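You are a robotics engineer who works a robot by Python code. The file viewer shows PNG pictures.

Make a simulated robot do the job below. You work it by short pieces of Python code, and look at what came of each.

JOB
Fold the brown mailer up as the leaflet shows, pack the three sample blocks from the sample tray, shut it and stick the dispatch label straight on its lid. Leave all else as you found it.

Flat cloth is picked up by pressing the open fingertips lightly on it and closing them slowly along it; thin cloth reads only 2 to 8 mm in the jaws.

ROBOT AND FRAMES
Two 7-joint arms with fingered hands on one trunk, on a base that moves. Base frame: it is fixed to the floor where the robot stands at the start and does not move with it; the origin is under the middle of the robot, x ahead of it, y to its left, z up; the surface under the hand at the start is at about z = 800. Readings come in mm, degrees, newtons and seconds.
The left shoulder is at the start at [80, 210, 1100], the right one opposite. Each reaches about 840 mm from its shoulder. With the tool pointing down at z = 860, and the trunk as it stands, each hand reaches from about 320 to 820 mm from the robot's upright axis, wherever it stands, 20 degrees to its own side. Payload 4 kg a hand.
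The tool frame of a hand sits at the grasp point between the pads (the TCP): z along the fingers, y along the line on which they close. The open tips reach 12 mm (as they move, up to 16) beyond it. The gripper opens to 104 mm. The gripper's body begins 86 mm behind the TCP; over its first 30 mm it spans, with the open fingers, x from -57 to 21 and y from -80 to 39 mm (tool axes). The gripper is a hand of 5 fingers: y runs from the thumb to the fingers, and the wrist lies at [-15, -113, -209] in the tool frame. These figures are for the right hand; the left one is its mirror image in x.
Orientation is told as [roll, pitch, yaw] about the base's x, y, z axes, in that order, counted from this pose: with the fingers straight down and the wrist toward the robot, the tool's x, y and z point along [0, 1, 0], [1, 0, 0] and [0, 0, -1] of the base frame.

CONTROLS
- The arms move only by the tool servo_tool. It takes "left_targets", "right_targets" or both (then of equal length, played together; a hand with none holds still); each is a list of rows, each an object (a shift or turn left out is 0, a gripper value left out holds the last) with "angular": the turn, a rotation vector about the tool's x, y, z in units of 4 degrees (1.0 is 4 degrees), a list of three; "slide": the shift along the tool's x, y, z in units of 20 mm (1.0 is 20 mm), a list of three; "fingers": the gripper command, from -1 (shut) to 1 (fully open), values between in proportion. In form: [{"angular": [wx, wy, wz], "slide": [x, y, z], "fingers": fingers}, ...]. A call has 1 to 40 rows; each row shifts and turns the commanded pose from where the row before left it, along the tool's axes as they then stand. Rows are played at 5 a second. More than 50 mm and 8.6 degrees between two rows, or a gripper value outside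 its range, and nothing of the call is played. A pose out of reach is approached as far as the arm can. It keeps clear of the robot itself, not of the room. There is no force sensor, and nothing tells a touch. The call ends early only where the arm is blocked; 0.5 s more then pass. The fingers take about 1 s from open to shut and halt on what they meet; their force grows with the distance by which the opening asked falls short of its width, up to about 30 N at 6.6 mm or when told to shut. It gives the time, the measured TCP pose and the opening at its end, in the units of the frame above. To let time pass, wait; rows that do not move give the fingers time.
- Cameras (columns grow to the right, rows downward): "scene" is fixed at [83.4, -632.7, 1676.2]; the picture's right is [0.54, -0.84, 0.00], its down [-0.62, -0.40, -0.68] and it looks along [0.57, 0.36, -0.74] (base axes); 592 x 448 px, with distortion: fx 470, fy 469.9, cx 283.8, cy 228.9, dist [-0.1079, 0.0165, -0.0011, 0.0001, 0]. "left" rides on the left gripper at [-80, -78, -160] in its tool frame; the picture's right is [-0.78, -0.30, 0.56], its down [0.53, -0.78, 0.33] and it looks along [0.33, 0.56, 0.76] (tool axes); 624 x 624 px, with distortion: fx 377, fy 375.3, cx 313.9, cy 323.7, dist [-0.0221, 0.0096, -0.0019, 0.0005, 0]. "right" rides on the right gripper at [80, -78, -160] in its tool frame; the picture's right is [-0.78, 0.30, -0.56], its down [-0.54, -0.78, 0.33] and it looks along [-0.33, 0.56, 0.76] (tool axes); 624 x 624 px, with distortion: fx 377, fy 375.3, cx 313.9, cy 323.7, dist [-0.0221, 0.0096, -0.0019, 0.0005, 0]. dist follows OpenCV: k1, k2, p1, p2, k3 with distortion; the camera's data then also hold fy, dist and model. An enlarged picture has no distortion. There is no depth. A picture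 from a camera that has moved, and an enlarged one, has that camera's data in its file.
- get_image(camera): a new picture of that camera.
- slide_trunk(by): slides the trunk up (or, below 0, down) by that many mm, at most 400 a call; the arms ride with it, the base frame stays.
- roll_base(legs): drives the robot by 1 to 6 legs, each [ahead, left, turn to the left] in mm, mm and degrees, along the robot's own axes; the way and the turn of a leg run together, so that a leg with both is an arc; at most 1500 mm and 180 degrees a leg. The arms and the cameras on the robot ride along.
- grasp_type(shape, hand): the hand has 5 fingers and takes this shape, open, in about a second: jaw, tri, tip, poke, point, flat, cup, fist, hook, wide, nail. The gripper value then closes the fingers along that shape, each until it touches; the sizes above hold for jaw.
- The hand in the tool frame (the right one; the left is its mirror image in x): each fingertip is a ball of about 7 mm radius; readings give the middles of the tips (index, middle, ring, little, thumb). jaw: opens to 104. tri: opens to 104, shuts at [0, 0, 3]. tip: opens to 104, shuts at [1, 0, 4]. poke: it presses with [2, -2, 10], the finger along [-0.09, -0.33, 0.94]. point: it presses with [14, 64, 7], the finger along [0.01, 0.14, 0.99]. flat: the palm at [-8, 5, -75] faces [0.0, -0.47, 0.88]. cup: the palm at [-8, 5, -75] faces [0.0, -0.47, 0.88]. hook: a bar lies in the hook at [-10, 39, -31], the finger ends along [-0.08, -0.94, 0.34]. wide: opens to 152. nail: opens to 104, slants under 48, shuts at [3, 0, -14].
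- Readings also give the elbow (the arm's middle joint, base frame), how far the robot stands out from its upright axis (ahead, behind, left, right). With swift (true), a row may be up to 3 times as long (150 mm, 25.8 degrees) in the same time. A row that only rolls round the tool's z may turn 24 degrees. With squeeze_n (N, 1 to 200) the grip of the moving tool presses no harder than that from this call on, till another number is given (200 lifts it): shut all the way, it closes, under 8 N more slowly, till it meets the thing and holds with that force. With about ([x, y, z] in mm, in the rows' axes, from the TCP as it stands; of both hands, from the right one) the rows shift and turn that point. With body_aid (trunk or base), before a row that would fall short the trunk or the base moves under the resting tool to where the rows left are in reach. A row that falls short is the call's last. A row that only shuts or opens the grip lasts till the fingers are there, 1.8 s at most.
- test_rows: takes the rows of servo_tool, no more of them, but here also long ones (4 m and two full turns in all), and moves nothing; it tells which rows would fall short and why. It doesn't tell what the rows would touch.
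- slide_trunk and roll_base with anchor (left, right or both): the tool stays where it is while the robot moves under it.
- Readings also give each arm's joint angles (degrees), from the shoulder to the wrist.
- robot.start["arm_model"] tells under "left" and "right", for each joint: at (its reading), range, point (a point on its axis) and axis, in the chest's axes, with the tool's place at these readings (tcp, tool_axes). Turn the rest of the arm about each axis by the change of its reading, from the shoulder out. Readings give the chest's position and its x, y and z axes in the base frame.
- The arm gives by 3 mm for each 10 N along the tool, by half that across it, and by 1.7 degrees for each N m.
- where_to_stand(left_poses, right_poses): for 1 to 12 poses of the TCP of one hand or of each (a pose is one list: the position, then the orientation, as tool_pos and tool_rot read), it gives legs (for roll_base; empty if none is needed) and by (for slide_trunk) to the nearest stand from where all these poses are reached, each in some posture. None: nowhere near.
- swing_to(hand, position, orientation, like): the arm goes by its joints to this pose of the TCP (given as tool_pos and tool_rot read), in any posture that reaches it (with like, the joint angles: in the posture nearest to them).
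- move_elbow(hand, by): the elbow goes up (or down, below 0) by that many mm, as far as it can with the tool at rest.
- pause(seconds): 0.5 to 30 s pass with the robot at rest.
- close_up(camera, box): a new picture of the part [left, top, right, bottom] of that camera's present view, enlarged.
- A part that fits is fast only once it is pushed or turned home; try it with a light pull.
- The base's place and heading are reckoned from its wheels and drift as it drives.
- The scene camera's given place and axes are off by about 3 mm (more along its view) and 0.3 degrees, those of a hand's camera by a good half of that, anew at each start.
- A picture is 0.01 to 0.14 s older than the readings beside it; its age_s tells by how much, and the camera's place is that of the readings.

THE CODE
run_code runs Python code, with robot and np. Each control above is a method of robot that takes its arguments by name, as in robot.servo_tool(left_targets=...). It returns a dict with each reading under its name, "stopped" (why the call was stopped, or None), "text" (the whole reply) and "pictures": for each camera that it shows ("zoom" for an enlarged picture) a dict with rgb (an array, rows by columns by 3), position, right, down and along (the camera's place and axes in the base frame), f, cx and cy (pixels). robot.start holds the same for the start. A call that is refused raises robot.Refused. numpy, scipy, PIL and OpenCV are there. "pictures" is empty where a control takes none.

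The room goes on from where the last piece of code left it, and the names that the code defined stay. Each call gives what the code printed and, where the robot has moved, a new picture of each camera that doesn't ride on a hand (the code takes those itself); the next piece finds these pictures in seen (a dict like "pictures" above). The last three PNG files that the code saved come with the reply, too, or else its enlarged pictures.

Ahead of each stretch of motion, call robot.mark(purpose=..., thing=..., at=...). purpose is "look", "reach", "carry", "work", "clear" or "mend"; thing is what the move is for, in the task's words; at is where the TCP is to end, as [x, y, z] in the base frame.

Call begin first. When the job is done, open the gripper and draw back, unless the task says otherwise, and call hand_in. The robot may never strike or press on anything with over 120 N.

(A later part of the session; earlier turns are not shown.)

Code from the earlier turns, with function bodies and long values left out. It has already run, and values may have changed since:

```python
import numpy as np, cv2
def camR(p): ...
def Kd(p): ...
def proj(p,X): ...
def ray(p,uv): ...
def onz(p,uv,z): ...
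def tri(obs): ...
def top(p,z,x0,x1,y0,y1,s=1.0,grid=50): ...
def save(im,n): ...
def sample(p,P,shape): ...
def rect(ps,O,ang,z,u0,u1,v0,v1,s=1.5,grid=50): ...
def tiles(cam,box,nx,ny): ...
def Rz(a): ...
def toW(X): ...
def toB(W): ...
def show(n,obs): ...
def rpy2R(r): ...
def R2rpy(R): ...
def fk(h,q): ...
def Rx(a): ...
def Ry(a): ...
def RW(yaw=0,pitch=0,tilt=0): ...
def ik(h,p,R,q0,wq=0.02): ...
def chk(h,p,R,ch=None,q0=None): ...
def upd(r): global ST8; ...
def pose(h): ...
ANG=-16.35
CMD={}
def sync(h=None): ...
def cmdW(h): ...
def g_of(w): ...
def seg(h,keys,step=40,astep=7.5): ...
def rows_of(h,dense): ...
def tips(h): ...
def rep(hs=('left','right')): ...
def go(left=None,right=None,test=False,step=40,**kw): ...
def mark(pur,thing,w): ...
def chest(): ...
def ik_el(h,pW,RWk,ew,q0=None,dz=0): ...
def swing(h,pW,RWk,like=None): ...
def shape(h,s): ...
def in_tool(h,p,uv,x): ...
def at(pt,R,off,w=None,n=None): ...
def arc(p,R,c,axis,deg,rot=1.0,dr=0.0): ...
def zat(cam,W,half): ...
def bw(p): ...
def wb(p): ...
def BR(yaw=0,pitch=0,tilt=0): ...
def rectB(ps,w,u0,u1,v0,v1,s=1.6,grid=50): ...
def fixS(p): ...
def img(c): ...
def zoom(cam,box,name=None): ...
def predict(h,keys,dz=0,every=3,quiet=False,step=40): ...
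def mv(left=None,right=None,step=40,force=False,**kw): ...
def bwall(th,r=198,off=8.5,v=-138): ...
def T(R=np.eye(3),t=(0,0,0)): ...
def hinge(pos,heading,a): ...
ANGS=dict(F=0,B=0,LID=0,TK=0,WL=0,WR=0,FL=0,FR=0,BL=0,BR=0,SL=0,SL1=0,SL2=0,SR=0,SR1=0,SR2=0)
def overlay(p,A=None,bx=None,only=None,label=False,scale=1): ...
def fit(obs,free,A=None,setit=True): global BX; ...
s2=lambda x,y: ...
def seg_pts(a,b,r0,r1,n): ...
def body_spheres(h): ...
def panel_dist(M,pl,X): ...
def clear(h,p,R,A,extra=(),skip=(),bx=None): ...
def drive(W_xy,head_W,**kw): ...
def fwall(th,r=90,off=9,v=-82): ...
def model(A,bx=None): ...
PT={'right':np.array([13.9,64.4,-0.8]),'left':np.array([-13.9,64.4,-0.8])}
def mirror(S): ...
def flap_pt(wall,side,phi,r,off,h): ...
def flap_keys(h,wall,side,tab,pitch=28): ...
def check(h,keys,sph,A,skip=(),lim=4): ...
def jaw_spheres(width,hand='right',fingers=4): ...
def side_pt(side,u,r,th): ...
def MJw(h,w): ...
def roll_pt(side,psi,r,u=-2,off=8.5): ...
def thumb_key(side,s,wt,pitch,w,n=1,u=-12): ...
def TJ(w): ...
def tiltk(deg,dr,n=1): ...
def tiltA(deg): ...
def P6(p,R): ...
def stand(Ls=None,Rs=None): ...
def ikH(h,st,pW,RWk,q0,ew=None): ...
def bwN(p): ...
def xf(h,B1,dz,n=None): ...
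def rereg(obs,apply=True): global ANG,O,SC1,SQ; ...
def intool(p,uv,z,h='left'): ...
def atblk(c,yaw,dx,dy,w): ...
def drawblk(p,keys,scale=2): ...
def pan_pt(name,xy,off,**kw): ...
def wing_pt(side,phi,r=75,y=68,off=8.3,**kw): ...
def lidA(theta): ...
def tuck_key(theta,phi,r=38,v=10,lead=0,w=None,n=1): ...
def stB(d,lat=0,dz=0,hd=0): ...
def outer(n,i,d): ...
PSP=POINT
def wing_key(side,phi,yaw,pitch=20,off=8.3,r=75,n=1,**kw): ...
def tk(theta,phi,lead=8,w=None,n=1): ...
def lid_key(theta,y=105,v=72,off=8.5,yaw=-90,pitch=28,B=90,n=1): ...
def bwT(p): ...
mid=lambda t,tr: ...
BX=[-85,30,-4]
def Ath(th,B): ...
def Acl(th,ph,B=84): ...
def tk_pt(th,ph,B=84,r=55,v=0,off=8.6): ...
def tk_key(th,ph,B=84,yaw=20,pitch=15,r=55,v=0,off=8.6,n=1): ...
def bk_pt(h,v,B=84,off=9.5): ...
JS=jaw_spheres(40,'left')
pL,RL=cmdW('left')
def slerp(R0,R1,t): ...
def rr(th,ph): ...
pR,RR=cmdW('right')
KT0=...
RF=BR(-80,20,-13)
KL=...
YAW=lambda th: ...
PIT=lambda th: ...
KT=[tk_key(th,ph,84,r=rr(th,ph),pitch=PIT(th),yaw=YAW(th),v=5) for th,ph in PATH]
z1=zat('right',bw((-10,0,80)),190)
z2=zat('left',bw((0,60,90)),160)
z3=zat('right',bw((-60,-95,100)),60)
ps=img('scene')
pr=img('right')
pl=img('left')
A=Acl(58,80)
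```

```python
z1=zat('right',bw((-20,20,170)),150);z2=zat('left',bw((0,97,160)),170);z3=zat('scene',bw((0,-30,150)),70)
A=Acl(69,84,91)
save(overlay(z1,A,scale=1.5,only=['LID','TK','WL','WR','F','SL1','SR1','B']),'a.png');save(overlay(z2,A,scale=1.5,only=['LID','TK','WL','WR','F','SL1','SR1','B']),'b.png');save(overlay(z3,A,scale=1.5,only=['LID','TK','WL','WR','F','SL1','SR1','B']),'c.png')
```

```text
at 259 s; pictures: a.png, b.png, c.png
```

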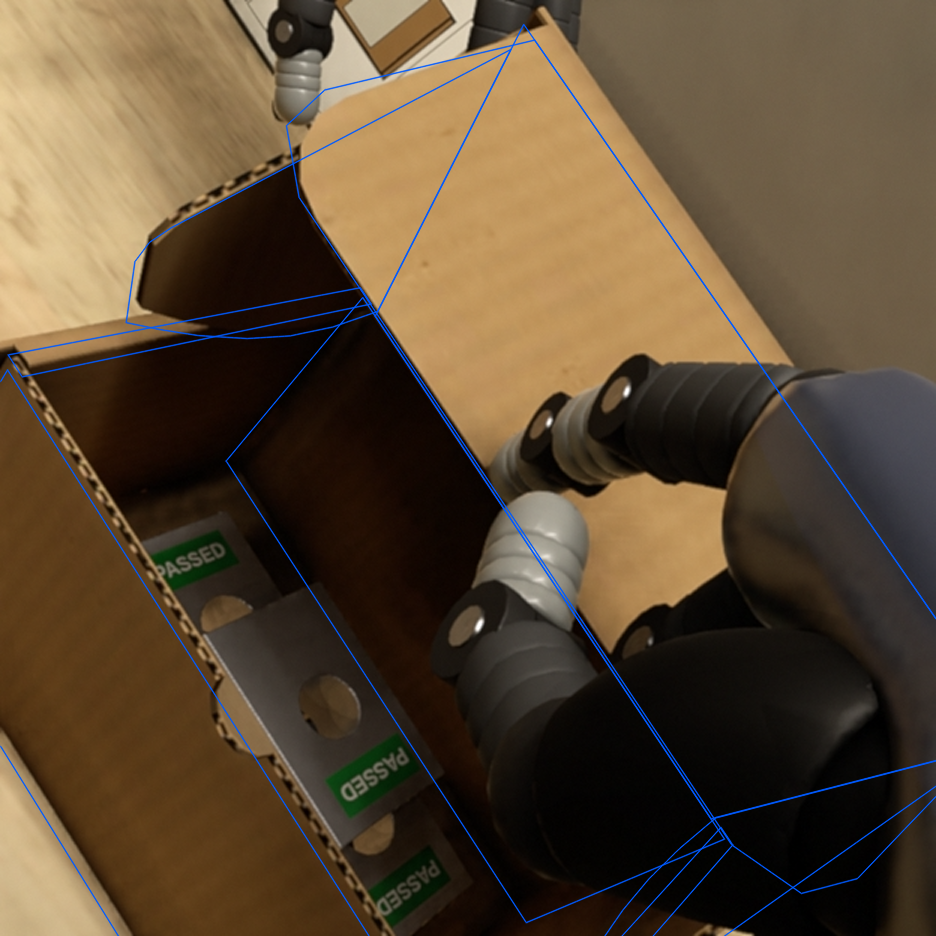

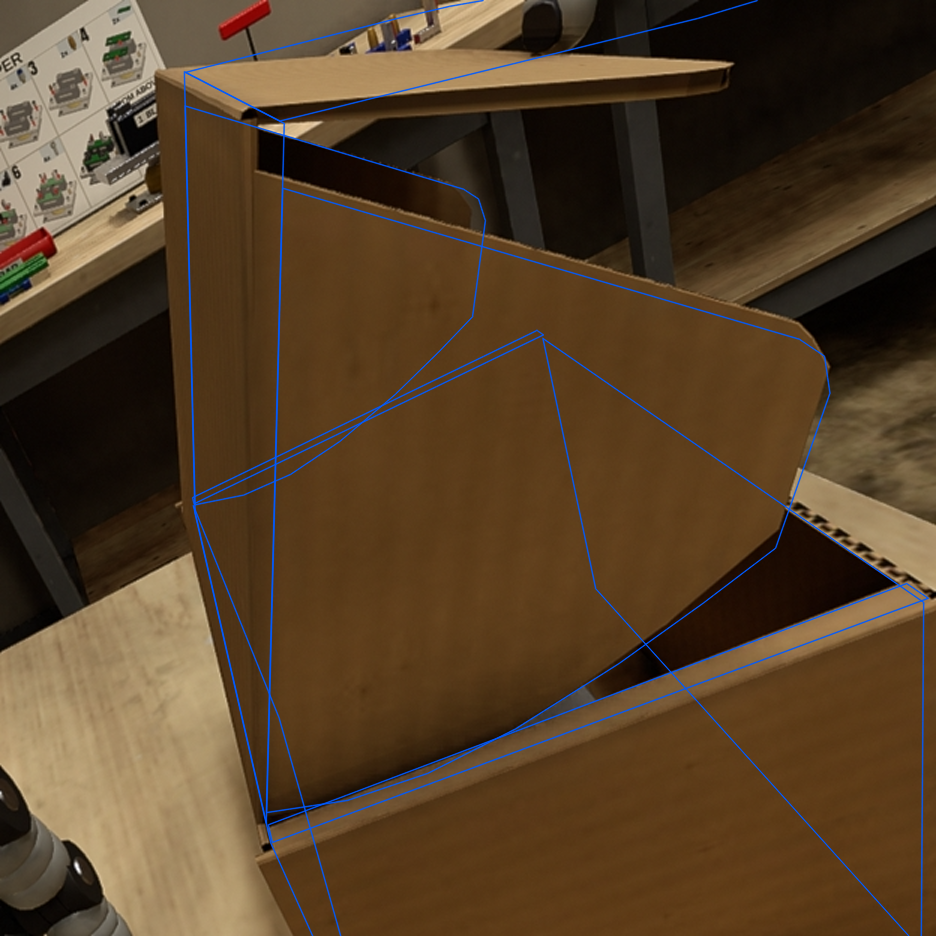

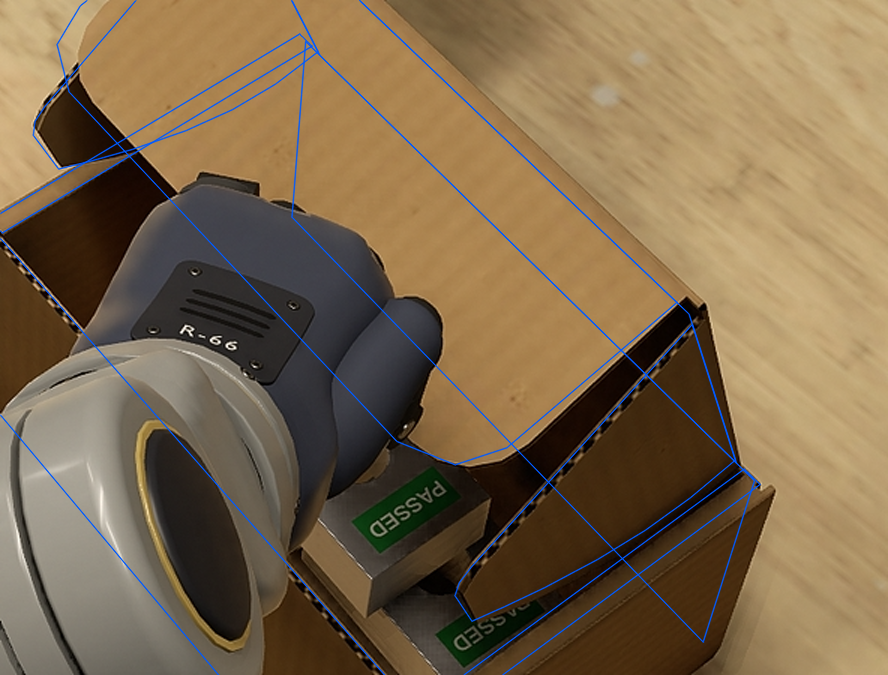

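```python
d=lambda x,y:((x+.5)/1.5-.5,(y+.5)/1.5-.5)
obs=[(z2,'LID',2,d(251,114)),(z2,'LID',1,d(160,74)),(z3,'LID',1,d(700,304)),(z3,'TK',3,d(468,465)),(z1,'LID',2,d(540,14)),(z1,'TK',4,d(303,188)),(z2,'WL',6,d(779,528)),(z1,'WL',6,d(139,305)),(z3,'WR',6,d(474,618)),(z2,'B',2,d(266,848)),(z3,'B',1,d(756,484))]
m=model(A);print([wb(q).round().tolist() for q in m['B'][1]])
fit(obs,['B','LID','TK','WR','WL','u','v','th'],A=A,setit=False)
fit(obs,['B','LID','TK','WR','WL'],A=A,setit=False)
z4=zat('left',bw((30,100,106)),70);z5=zat('scene',bw((30,-100,106)),36);z6=zat('right',bw((10,100,106)),55)
save(z4['rgb'],'a.png');save(z5['rgb'],'b.png');save(z6['rgb'],'c.png')
```

```text
[[67.0, -105.0, 1.0], [65.0, -105.0, 104.0], [65.0, 105.0, 104.0], [67.0, 105.0, 1.0]]
{'B': np.float64(90.0), 'LID': np.float64(18.3), 'TK': np.float64(92.4), 'WR': np.float64(91.6), 'WL': np.float64(86.7), 'u': np.float64(-91.4), 'v': np.float64(31.8), 'th': np.float64(-4.8)} res mm [ 1.7  0.6  3.2 13.4  2.4  7.7  0.8  2.1  2.7  3.2  1.2]
{'B': np.float64(91.3), 'LID': np.float64(16.7), 'TK': np.float64(95.6), 'WR': np.float64(90.1), 'WL': np.float64(87.7)} res mm [ 3.1  1.   2.3 14.4  1.3  7.9  1.4  1.3  1.9  2.   1.3]
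at 259 s; pictures: a.png, b.png, c.png
```

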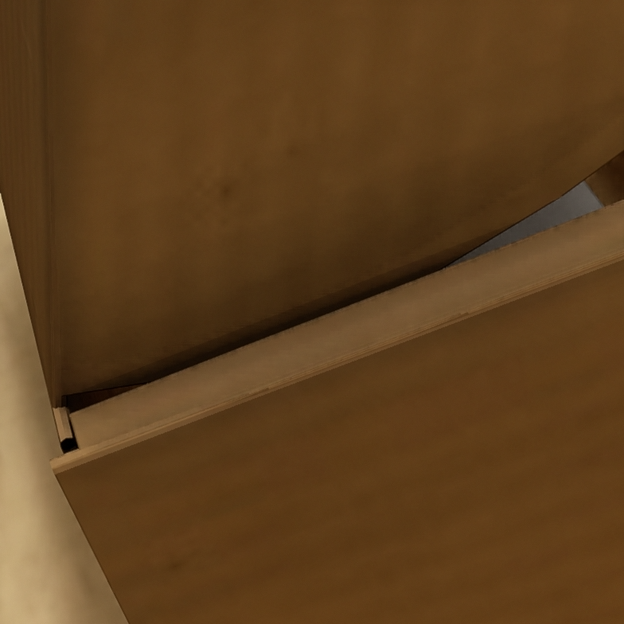

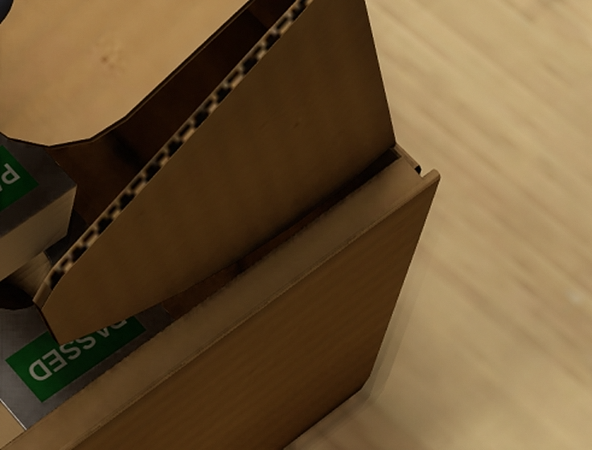

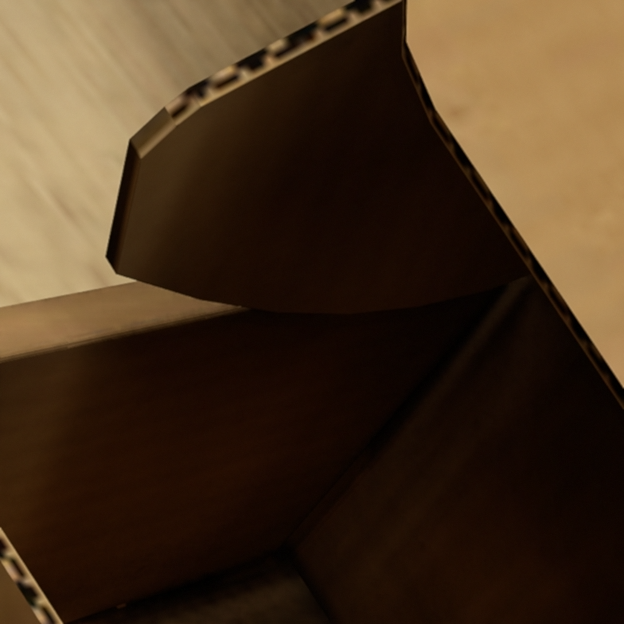

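```python
ANGS.update(B=91,LID=17,TK=95,WL=88,WR=91)
JS0=jaw_spheres(0,'left')
TIPL=[(np.array([-6,7,4.]),7.3),(np.array([11,7,4.]),7.3),(np.array([27,8,0.]),7.3),(np.array([0,-8,3.]),7.8)]
def lidL(th,R,y=None,v=35,gap=0,B=90.5,n=1,w=0):
    y=112-7.3*np.radians(72-th) if y is None else y
    P0=pan_pt('LID',(y,v),1.5,B=B,LID=180-B-th);N=pan_pt('LID',(y,v),2.5,B=B,LID=180-B-th)-P0
    s=min((R@c)@N-r for c,r in TIPL)
    c0=R@TIPL[0][0];c0t=c0-(c0@N)*N
    return (P0-c0t+(gap-s)*N,R,w,n)
def hh(pl_,Rl_,pr_,Rr_,SL,SR):
    a=[(pl_+Rl_@c,r,c) for c,r in list(body_spheres('left'))+list(SL)];b=[(pr_+Rr_@c,r,c) for c,r in list(body_spheres('right'))+list(SR)]
    d,i,j=min((np.linalg.norm(x[0]-y[0])-x[1]-y[1],i,j) for i,x in enumerate(a) for j,y in enumerate(b))
    return round(d),a[i][2].round().tolist(),b[j][2].round().tolist()
RLd=BR(-72,22,-10)
P2=[(72,95,77.6),(66,84,67),(60,81,59),(54,87,57),(48,97,56),(43,106,55),(40,111,54),(35,112,53),(30,108,52),(26,105,52)]
YAW=lambda th: float(np.interp(th,[35,72],[36,32]))
KT2=[tk_key(th,ph,90.5,r=r,pitch=9.5,yaw=YAW(th),v=5) for th,ph,r in P2]
KL2=[lidL(th,RLd) for th,ph,r in P2]
for (th,ph,r),a,b in zip(P2,KL2,KT2):
    A=Acl(th,ph,90.5)
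    print((th,ph),wb(a[0]).round(),clear('left',a[0],a[1],A,[s for s in JS0 if s[0][2]<-5])[:1],clear('right',b[0],b[1],A,PSP['right'][1:])[:1],hh(a[0],a[1],b[0],b[1],JS0,PSP['right']),wb(pan_pt('TK',(80,0),0,B=90.5,LID=89.5-th,TK=ph)).round())
KLa=[(bw((95,150,180)),slerp(RF,RLd,0.5),15),(bw((72,80,215)),RLd,0),lidL(72,RLd,gap=10)[:3]]
check('left',KLa,JS,ANGS,lim=9)
print(predict('left',KLa+KL2+[lidL(t,RLd) for t in (18,9,0)]))
print(predict('right',KT2))
print(wb(cmdW('right')[0]).round(1),wb(KT2[0][0]).round(1))
```

```text
(72, 95) [ 44.  44. 213.] [('LID', (1, [-0.0, -22.0, -22.0]))] [('TK', (10, [13.0, 63.0, -11.0]))] (80, [-6.0, 7.0, 4.0], [14.0, 64.0, -1.0]) [-48.  -0. 196.]
(66, 84) [ 34.  44. 210.] [('LID', (3, [-0.0, -22.0, -22.0]))] [('TK', (10, [13.0, 63.0, -11.0]))] (73, [-6.0, 7.0, 4.0], [14.0, 64.0, -1.0]) [-63.   0. 197.]
(60, 81) [ 24.  44. 205.] [('LID', (5, [-0.0, -22.0, -22.0]))] [('TK', (10, [13.0, 63.0, -11.0]))] (68, [-6.0, 7.0, 4.0], [14.0, 64.0, -1.0]) [-74.   0. 187.]
(54, 87) [ 14.  44. 199.] [('LID', (6, [-0.0, -22.0, -22.0]))] [('TK', (10, [13.0, 63.0, -11.0]))] (66, [-6.0, 7.0, 4.0], [14.0, 64.0, -1.0]) [-78.   0. 165.]
(48, 97) [  6.  44. 193.] [('LID', (8, [-0.0, -22.0, -22.0]))] [('TK', (9, [13.0, 63.0, -11.0]))] (62, [-6.0, 7.0, 4.0], [13.0, 63.0, -11.0]) [-74.   0. 140.]
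(43, 106) [ -1.  44. 187.] [('LID', (9, [-0.0, -22.0, -22.0]))] [('TK', (7, [13.0, 63.0, -11.0]))] (57, [-6.0, 7.0, 4.0], [13.0, 61.0, -21.0]) [-65.  -0. 121.]
(40, 111) [ -5.  44. 183.] [('LID', (10, [-0.0, -22.0, -22.0]))] [('TK', (6, [13.0, 63.0, -11.0]))] (53, [-6.0, 7.0, 4.0], [13.0, 61.0, -21.0]) [-60.   0. 111.]
(35, 112) [-11.  44. 176.] [('LID', (11, [-0.0, -22.0, -22.0]))] [('TK', (5, [13.0, 63.0, -11.0]))] (51, [-6.0, 7.0, 4.0], [13.0, 61.0, -21.0]) [-58.  -0. 100.]
(30, 108) [-16.  44. 169.] [('LID', (12, [-0.0, -22.0, -22.0]))] [('TK', (5, [13.0, 63.0, -11.0]))] (52, [-6.0, 7.0, 4.0], [13.0, 61.0, -21.0]) [-63.  -0.  90.]
(26, 105) [-20.  44. 163.] [('LID', (13, [-0.0, -22.0, -22.0]))] [('TK', (5, [13.0, 63.0, -11.0]))] (53, [-6.0, 7.0, 4.0], [13.0, 61.0, -21.0]) [-66.   0.  82.]
  near 13 [ 54.  44. 216.] [('LID', (5, [-0.0, -27.0, 2.0])), ('TK', (9, [-0.0, -36.0, -22.0]))]
2 [ 10. 151. 192.] err 0.0 [ 36.  80. -59.  57. 116. -80. -49.] elb [-214.  472.  232.] wr [ 32. 337. 339.]
5 [-21.  89. 216.] err 0.0 [ 34.  81. -61.  69. 112. -70. -35.] elb [-210.  465.  238.] wr [-11. 277. 362.]
8 [-52.  74. 210.] err 0.0 [ 36.  79. -63.  77. 110. -66. -30.] elb [-215.  473.  230.] wr [-41. 262. 356.]
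11 [-79.  77. 193.] err 0.0 [ 40.  76. -65.  86. 108. -64. -26.] elb [-228.  488.  215.] wr [-69. 265. 339.]
14 [-96.  78. 176.] err 0.0 [ 42.  74. -67.  90. 106. -62. -25.] elb [-238.  496.  203.] wr [-86. 267. 322.]
17 [-111.   80.  150.] err 0.0 [ 45.  70. -70.  94. 103. -60. -26.] elb [-251.  503.  185.] wr [-101.  268.  296.]
19 [-118.   80.  119.] err 0.0 [ 46.  66. -73.  96. 101. -58. -28.] elb [-264.  506.  166.] wr [-108.  269.  265.]
[]
2 [-195.    2.  191.] err 0.0 [ 50.  92. -69. 123.  76. -69.  38.] elb [-426. -349.  298.] wr [-318.  -80.  379.]
5 [-198.    1.  135.] err 0.0 [ 52.  84. -79. 125.  66. -63.  36.] elb [-440. -353.  261.] wr [-318.  -85.  323.]
8 [-202.    0.  108.] err 0.0 [ 54.  80. -85. 126.  60. -60.  34.] elb [-449. -354.  243.] wr [-320.  -87.  295.]
9 [-205.    1.  100.] err 0.0 [ 54.  79. -87. 127.  58. -59.  35.] elb [-453. -354.  237.] wr [-323.  -87.  287.]
[]
[-95.1 -40.4 188. ] [-95.6 -40.4 193. ]
at 259 s; pictures: none, as the robot has not moved
```

```python
bL=np.array([-1.5,-1.5,1.5]);bR=np.array([0,1.5,3.5])
ub=lambda k,b:(k[0]-b,)+tuple(k[1:])
RLd0=BR(-76,22,-15)
RLt=lambda th: slerp(RLd,RLd0,float(np.clip((th-54)/18,0,1)))
KL2=[ub(lidL(th,RLt(th)),bL) for th,ph,r in P2]
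KT2=[ub(tk_key(th,ph,90.5,r=r,pitch=9.5,yaw=YAW(th),v=5),bR) for th,ph,r in P2]
KLa=[(bw((95,150,180)),slerp(RF,RLd0,0.5),10),(bw((74,80,212)),RLd0,0),ub(lidL(72,RLd0,gap=11),bL)[:3],KL2[0]]
n=len(seg('left',KLa))
pR,RR=cmdW('right')
mark('work','lid of the mailer',KL2[3][0])
mv(left=KLa+KL2[1:4],right=[(pR,RR,None,n)]+KT2[1:4],squeeze_n=8)
ps=img('scene');pr=img('right');pl=img('left')
A=Acl(54,87,90.5)
save(overlay(ps,A,scale=2)[300:850,450:1000],'a.png');save(overlay(pr,A,scale=1),'b.png');save(overlay(pl,A,scale=1),'c.png')
```

```text
left W [-71.1  76.5 200.8] err [-1.8 -1.   3.1] [-0.   0.2 -0. ] grip 0.0 q [ 39.  77. -63.  83. 108. -65. -27.] elb [-226.  483.  220.]
   tips [[-76.5, 70.2, 199.3], [-60.3, 74.8, 196.7], [-43.2, 77.8, 197.5], [-27.0, 82.4, 206.8], [-70.8, 79.3, 197.7]]
right W [-199.6    1.5  173.4] err [0.9 1.3 3.7] [ 0.1 -0.3  0.1] grip 0.0 q [ 50.  89. -72. 125.  72. -67.  38.] elb [-434. -352.  284.]
   tips [[-152.5, 42.8, 184.2], [-209.9, -14.6, 229.4], [-204.7, -29.4, 232.4], [-200.5, -41.0, 237.5], [-185.3, 29.9, 205.2]]
at 262 s; pictures: scene, a.png, b.png, c.png
```

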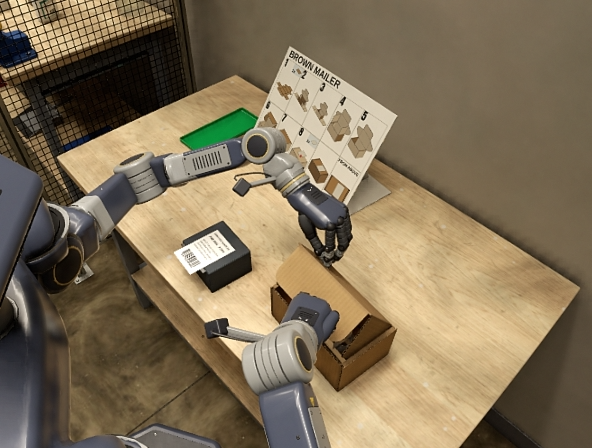

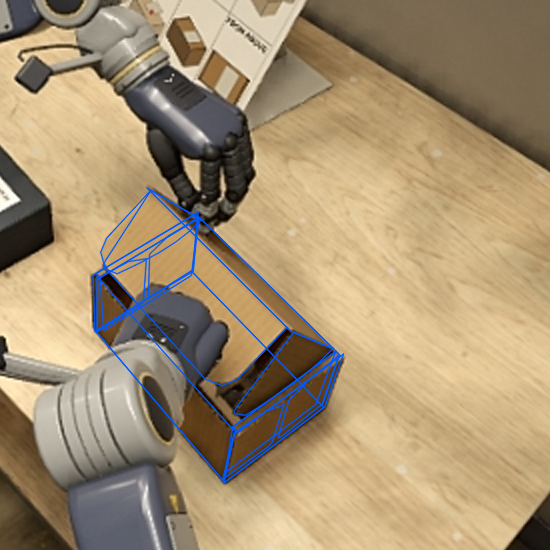

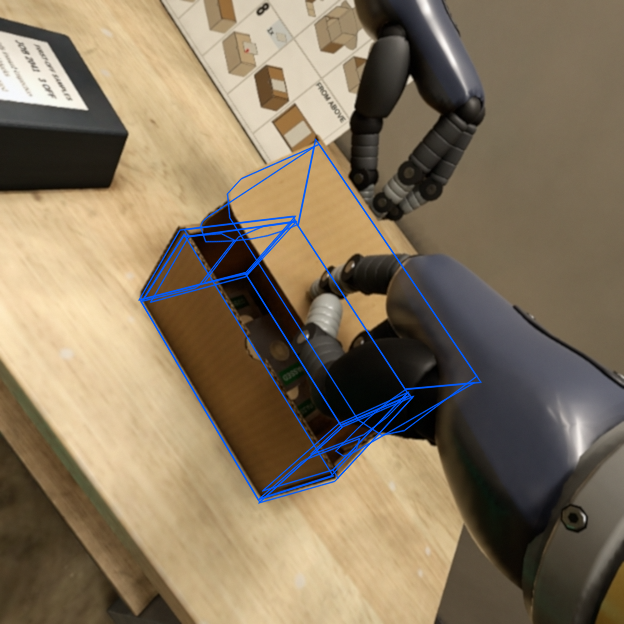

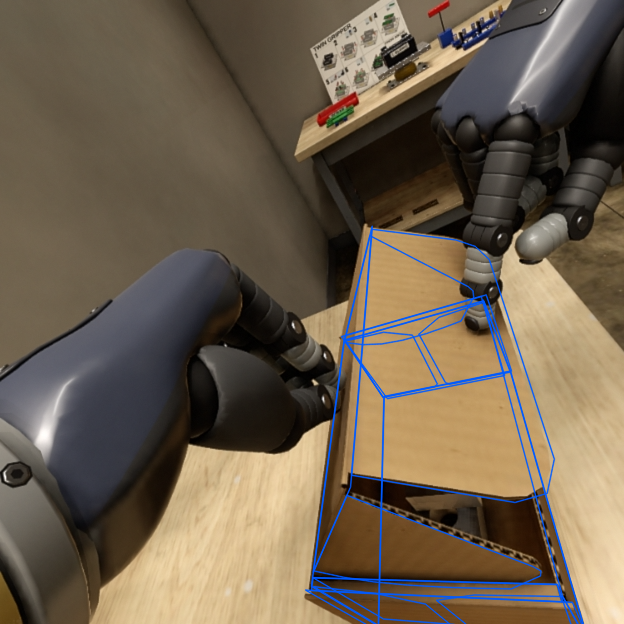

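```python
mark('work','lid of the mailer',KL2[6][0])
mv(left=KL2[4:7],right=KT2[4:7])
ps=img('scene');pr=img('right');pl=img('left')
A=Acl(40,111,90.5)
z1=zat('left',bw((-55,60,120)),130);z2=zat('right',bw((-60,40,110)),130);z3=zat('scene',bw((-30,-70,110)),45)
O=['LID','TK','F','SL1','SR1']
save(overlay(z1,A,scale=1.3,only=O),'a.png');save(overlay(z2,A,scale=1.3,only=O),'b.png');save(overlay(z3,A,scale=1.3,only=O),'c.png')
```

```text
left W [-89.   78.  184.1] err [-0.6 -1.3  2.8] [-0.   0.2 -0.1] grip 0.0 q [ 42.  75. -66.  89. 107. -63. -26.] elb [-235.  492.  209.]
   tips [[-95.0, 74.0, 182.3], [-77.5, 76.1, 179.4], [-61.1, 79.3, 180.8], [-45.0, 83.9, 190.1], [-88.3, 80.9, 179.5]]
right W [-196.7   -2.1  127.2] err [-1.1 -0.6  3.4] [ 0.2 -0.2  0.2] grip 96.4 q [ 52.  83. -81. 125.  64. -62.  35.] elb [-442. -354.  256.]
   tips [[-150.7, 40.5, 138.0], [-206.5, -18.6, 183.1], [-200.8, -33.2, 186.1], [-196.4, -44.7, 191.3], [-183.1, 26.6, 159.0]]
Traceback (most recent call last):
  File "code178", line 8, in <module>
    save(overlay(z1,A,scale=1.3,only=O),'a.png');save(overlay(z2,A,scale=1.3,only=O),'b.png');save(overlay(z3,A,scale=1.3,only=O),'c.png')
         ~~~~~~~^^^^^^^^^^^^^^^^^^^^^^^
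  File "code43", line 30, in overlay
    pts=np.vstack([np.linspace(pl[i],pl[(i+1)%len(pl)],8) for i in range(len(pl))]);X=toB(pts)
                                                                                      ~~~^^^^^
  File "code8", line 5, in toB
    def toB(W): return np.array(W,float)@Rz(ANG).T+O
                       ~~~~~~~~~~~~~~~~~~~~~~~~~~~^~
numpy._core._exceptions._UFuncNoLoopError: ufunc 'add' did not contain a loop with signature matching types (dtype('float64'), dtype('<U3')) -> None
at 263 s; pictures: scene, 809_zoom.png, 811_zoom.png, 813_zoom.png
```

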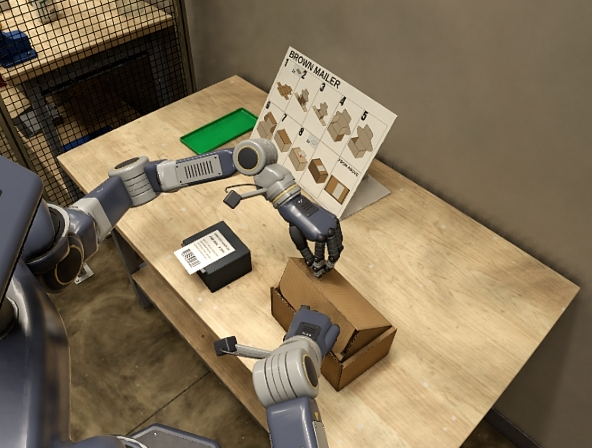

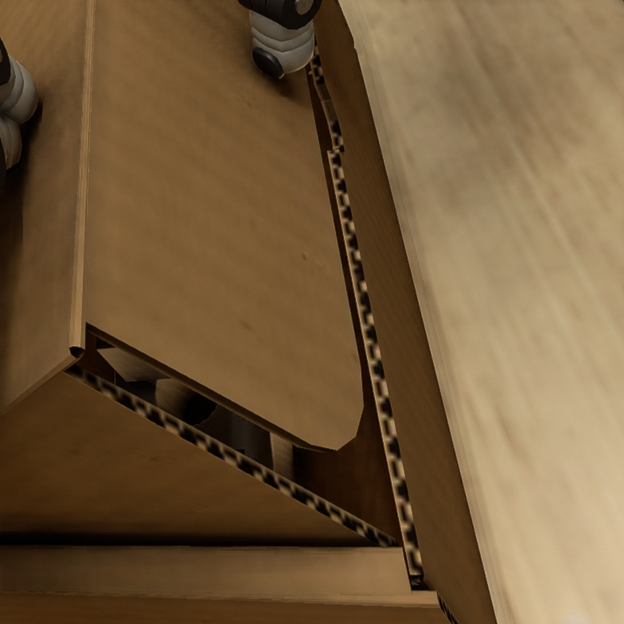

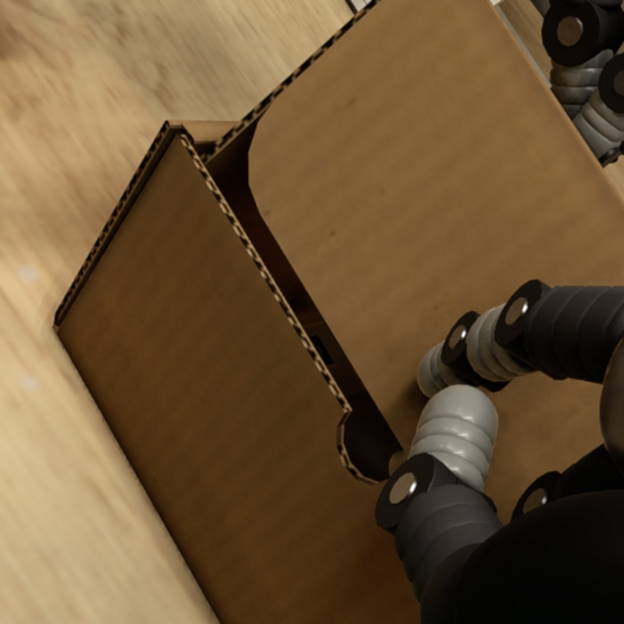

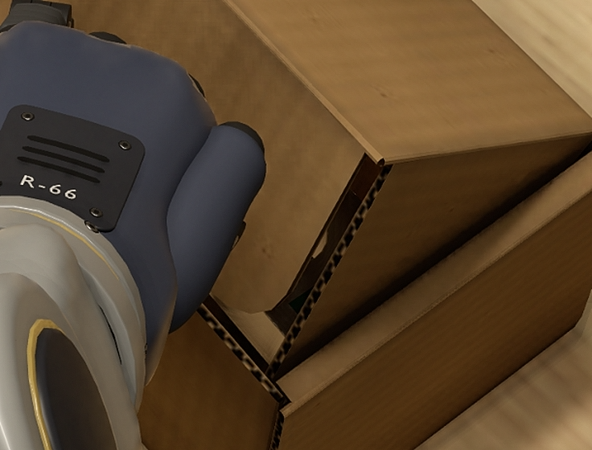

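```python
ONLY=['LID','TK','F','SL1','SR1']
O=CMD['left'][0]-KL2[6][0]@Rz(ANG).T
print(O,CMD['right'][0]-KT2[6][0]@Rz(ANG).T)
rep()
save(overlay(z1,A,scale=1.3,only=ONLY),'a.png');save(overlay(z2,A,scale=1.3,only=ONLY),'b.png');save(overlay(z3,A,scale=1.3,only=ONLY),'c.png')
# edge points: tuck end corner and front wall's notch corner from the two hand cameras
for nm,a,b in (('tuck corner',(363,398),(258,213)),('wall notch corner',(337,151),(349,411)),('wall left corner',(417,585),(182,133))):
    r=tri([(z1,a),(z2,b)]);print(nm,r)
```

```text
[ 622.20201763 -505.37106867  800.        ] [ 622.20201763 -505.37106867  800.        ]
left W [-89.   78.  184.1] err [-0.6 -1.3  2.8] [-0.   0.2 -0.1] grip 0.0 q [ 42.  75. -66.  89. 107. -63. -26.] elb [-235.  492.  209.]
   tips [[-95.0, 74.0, 182.3], [-77.5, 76.1, 179.4], [-61.1, 79.3, 180.8], [-45.0, 83.9, 190.1], [-88.3, 80.9, 179.5]]
right W [-196.7   -2.1  127.2] err [-1.1 -0.6  3.4] [ 0.2 -0.2  0.2] grip 96.4 q [ 52.  83. -81. 125.  64. -62.  35.] elb [-442. -354.  256.]
   tips [[-150.7, 40.5, 138.0], [-206.5, -18.6, 183.1], [-200.8, -33.2, 186.1], [-196.4, -44.7, 191.3], [-183.1, 26.6, 159.0]]
tuck corner (array([ 520.2, -355.8,  909.9]), array([1.5, 1.5]))
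wall notch corner (array([ 492.2, -411.7,  906. ]), array([0.3, 0.3]))
wall left corner (array([ 529.2, -324.9,  904.9]), array([0.7, 0.7]))
at 263 s; pictures: a.png, b.png, c.png
```

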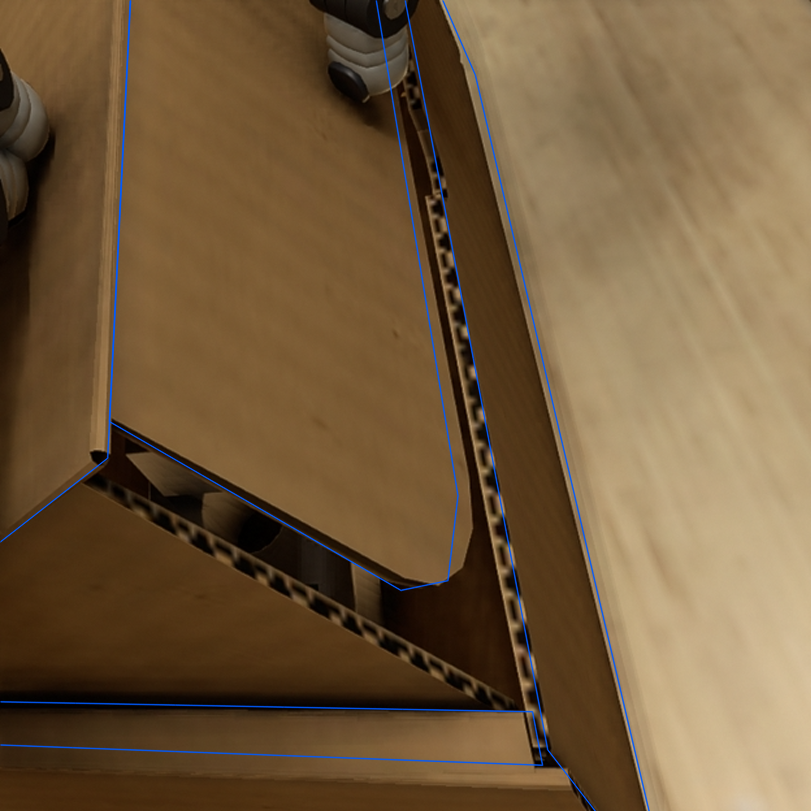

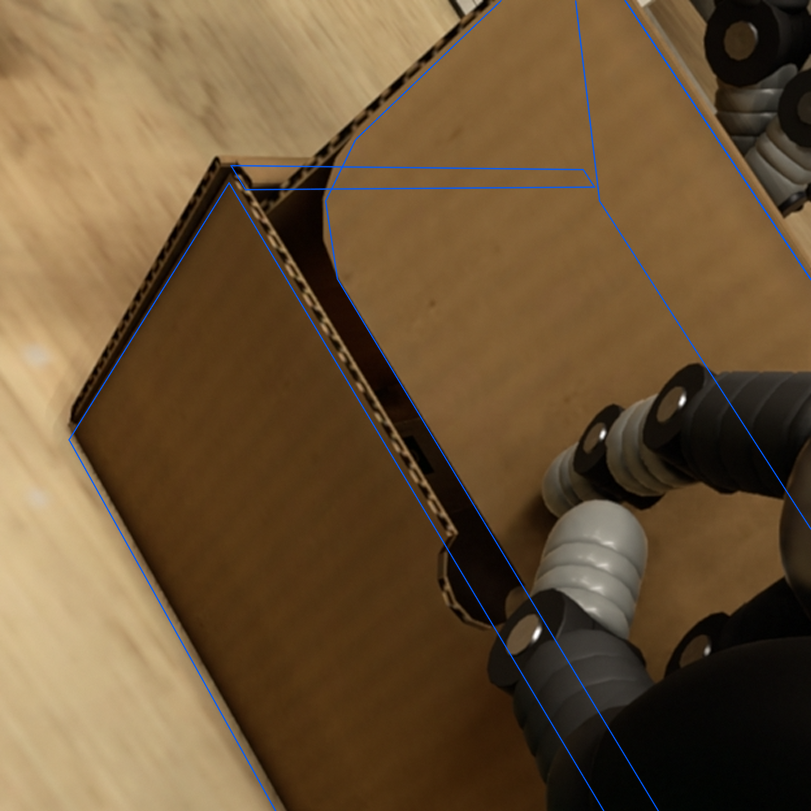

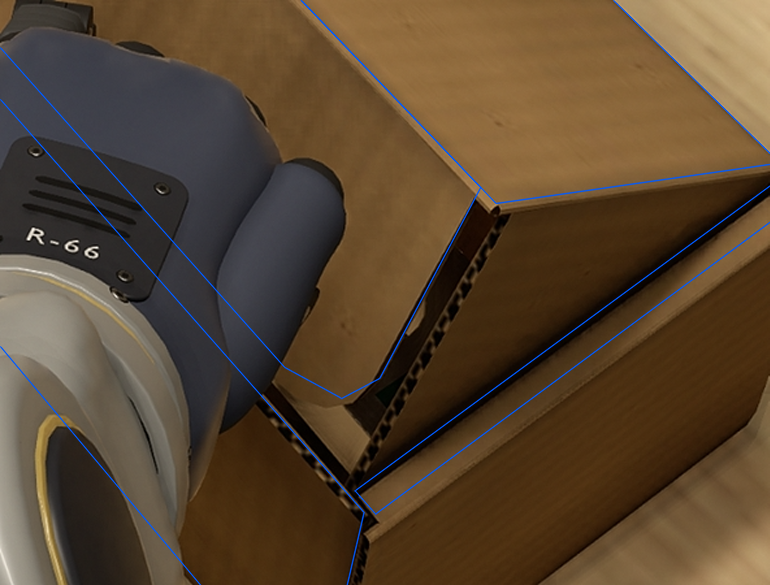

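```python
for nm,a,b in (('tuck corner',(363,398),(258,213)),('tuck corner2',(358,350),(258,213)),('wall notch corner',(337,151),(349,411)),('wall left corner',(417,585),(182,133))):
    r=tri([(z1,a),(z2,b)]);print(nm,wb(toW(r[0])).round(1),r[1])
print(wb(tips('right')[0]))
```

```text
tuck corner [-59.9  73.9 109.9] [1.5 1.5]
tuck corner2 [-63.6  68.8 116.1] [1.2 1.2]
wall notch corner [-64.2  11.5 106. ] [0.3 0.3]
wall left corner [-63.5 105.9 104.9] [0.7 0.7]
[-61.97063802   1.38942264 137.99048128]
at 263 s; pictures: none, as the robot has not moved
```

```python
P3=[(37,112.5,53.5),(34,112,53),(30,109.5,52)]
KL3=[ub(lidL(th,RLd),bL) for th,ph,r in P3]
KT3=[ub(tk_key(th,ph,90.5,r=r,pitch=9.5,yaw=36,v=5),bR) for th,ph,r in P3]
mark('work','lid of the mailer',KL3[-1][0])
mv(left=KL3,right=KT3)
A=Acl(30,109,90.5)
z1=zat('left',bw((-55,60,110)),130);z2=zat('right',bw((-60,40,110)),130);z3=zat('scene',bw((-30,-70,110)),45)
save(z1['rgb'],'a.png');save(z2['rgb'],'b.png');save(z3['rgb'],'c.png')
```

```text
left W [-100.7   78.4  170.6] err [-1.2 -2.   3.4] [-0.   0.1  0. ] grip 0.0 q [ 43.  73. -67.  92. 105. -62. -25.] elb [-244.  497.  199.]
   tips [[-105.9, 73.6, 168.7], [-89.8, 75.5, 166.7], [-72.9, 79.7, 167.4], [-56.8, 84.3, 176.7], [-100.0, 81.3, 166.0]]
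right W [-199.4   -0.2  108.3] err [1.  1.2 4.3] [ 0.2 -0.3  0.4] grip 96.4 q [ 53.  80. -85. 126.  60. -60.  34.] elb [-448. -355.  238.]
   tips [[-153.0, 43.2, 119.7], [-209.0, -16.7, 164.3], [-203.2, -31.3, 167.3], [-198.6, -42.7, 172.4], [-186.2, 28.7, 140.1]]
at 265 s; pictures: scene, a.png, b.png, c.png
```

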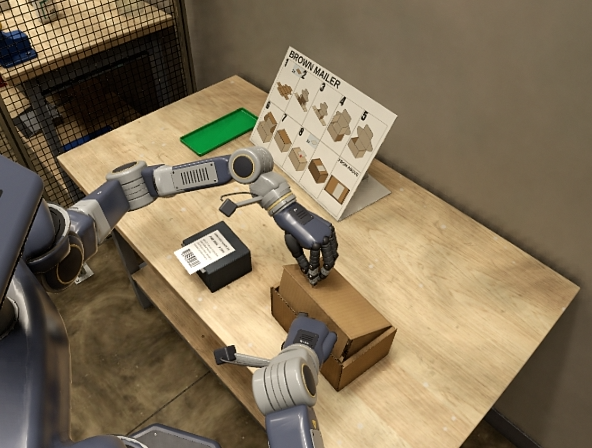

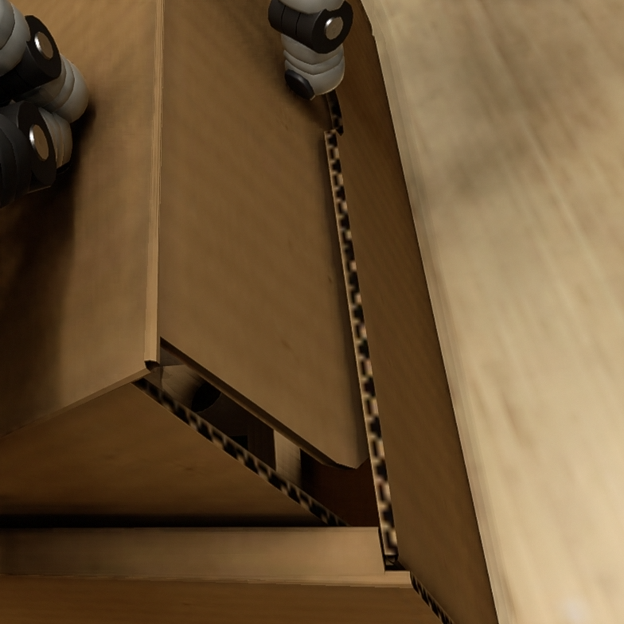

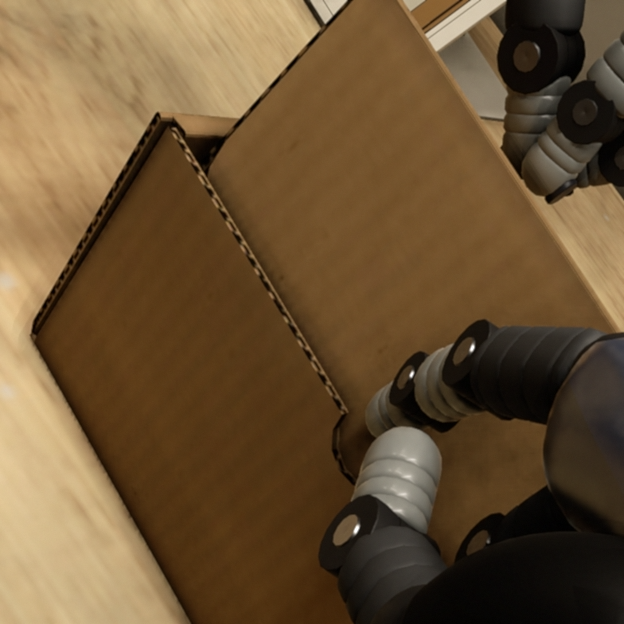

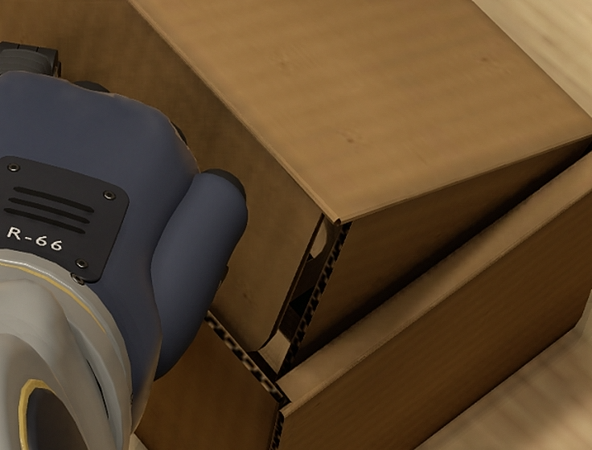

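```python
pR,RR=cmdW('right')
KL4=[ub(lidL(th,RLd),bL) for th in (27,22,16,10,5,2)]
KT4=[(pR+Rz(BX[2])@np.array([-8,0,0]),RR,None,1),(pR+Rz(BX[2])@np.array([-28,-8,4]),RR,None,2)]
mark('work','lid of the mailer',KL4[-1][0])
mv(left=KL4,right=KT4)
A=Acl(2,91,90.5)
z1=zat('left',bw((-30,40,100)),200);z2=zat('right',bw((-60,40,90)),150);z3=zat('scene',bw((0,0,80)),80)
save(overlay(z1,A,only=ONLY),'a.png');save(z2['rgb'],'b.png');save(z3['rgb'],'c.png')
```

```text
left W [-117.2   80.1  122.8] err [-0.9 -1.9  2. ] [-0.   0.2 -0. ] grip 0.0 q [ 46.  66. -72.  96. 101. -58. -28.] elb [-264.  504.  168.]
   tips [[-122.3, 75.3, 120.9], [-106.2, 77.2, 118.9], [-89.3, 81.3, 119.5], [-73.2, 85.9, 128.8], [-116.5, 82.9, 118.2]]
right W [-227.6   -5.4  111.2] err [1.4 1.3 3.2] [ 0.2 -0.3  0.3] grip 96.4 q [ 58.  80. -85. 132.  61. -60.  35.] elb [-471. -363.  245.]
   tips [[-181.1, 38.1, 121.9], [-237.2, -21.9, 167.2], [-231.5, -36.5, 170.2], [-226.9, -47.9, 175.3], [-214.4, 23.5, 143.0]]
at 267 s; pictures: scene, a.png, b.png, c.png
```

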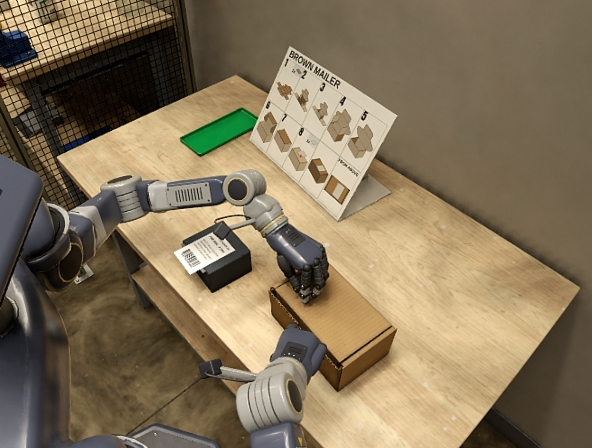

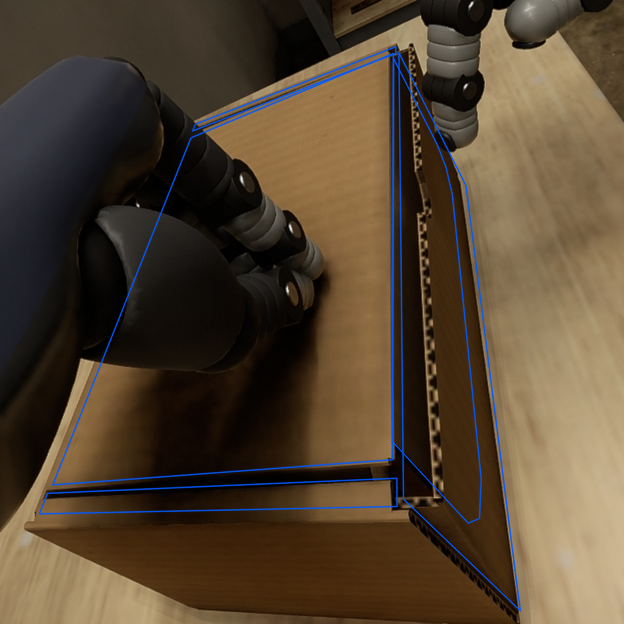

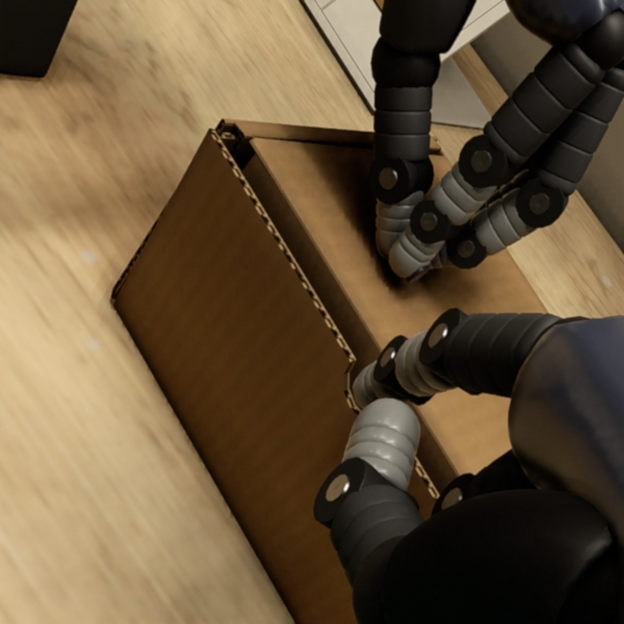

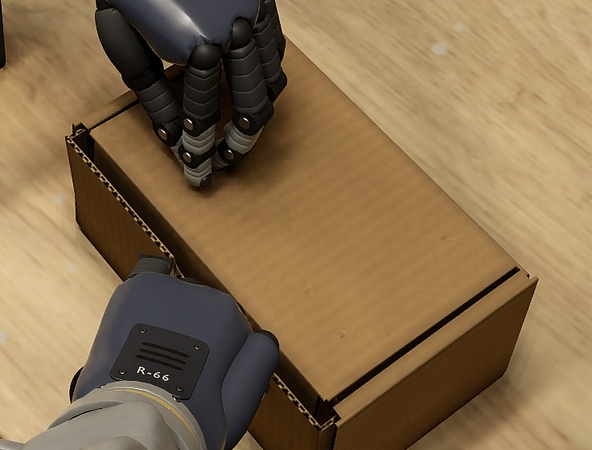

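```python
r=tri([(z1,(427,213)),(z2,(354,362))]);print('notch corner',wb(toW(r[0])).round(1),r[1])
r=tri([(z1,(396,463)),(z2,(252,140))]);print('lid corner',wb(toW(r[0])).round(1),r[1])
RR=cmdW('right')[1]
kf=lambda u,w,n=1: ub(at(bw((u,20,w)),RR,PT['right'],None,n),bR)
KL5=[ub(lidL(0,RLd),bL),ub(lidL(-1.5,RLd),bL)]
KT5=[kf(-91,90,2),kf(-84,90),kf(-79,90),kf(-75,90)]
mark('work','front wall of the mailer',KT5[-1][0])
mv(left=KL5,right=KT5)
A=Acl(-1,91,90.5)
z1=zat('left',bw((-30,40,100)),200);z2=zat('right',bw((-60,40,90)),150);z3=zat('scene',bw((0,0,80)),80)
save(overlay(z1,A,only=ONLY),'a.png');save(z2['rgb'],'b.png');save(z3['rgb'],'c.png')
```

```text
notch corner [-74.9  11.9 105.2] [0.7 0.7]
lid corner [-64.7  97.9 109.4] [0.8 0.8]
left W [-117.4   80.9  117. ] err [-0.5 -1.1  2.4] [-0.   0.2 -0.1] grip 0.0 q [ 47.  65. -73.  96. 101. -58. -28.] elb [-267.  505.  166.]
   tips [[-122.5, 76.1, 115.1], [-106.4, 78.0, 113.1], [-89.5, 82.2, 113.7], [-73.3, 86.8, 123.0], [-116.6, 83.8, 112.4]]
right W [-210.1   14.6   77.4] err [-0.7  0.1  2.3] [ 0.1 -0.2  0.4] grip 96.4 q [ 52.  75. -91. 128.  50. -59.  38.] elb [-443. -349.  221.]
   tips [[-165.6, 57.6, 87.6], [-219.7, -1.9, 133.4], [-213.9, -16.5, 136.4], [-209.3, -27.8, 141.6], [-196.9, 43.5, 109.2]]
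at 269 s; pictures: scene, a.png, b.png, c.png
```

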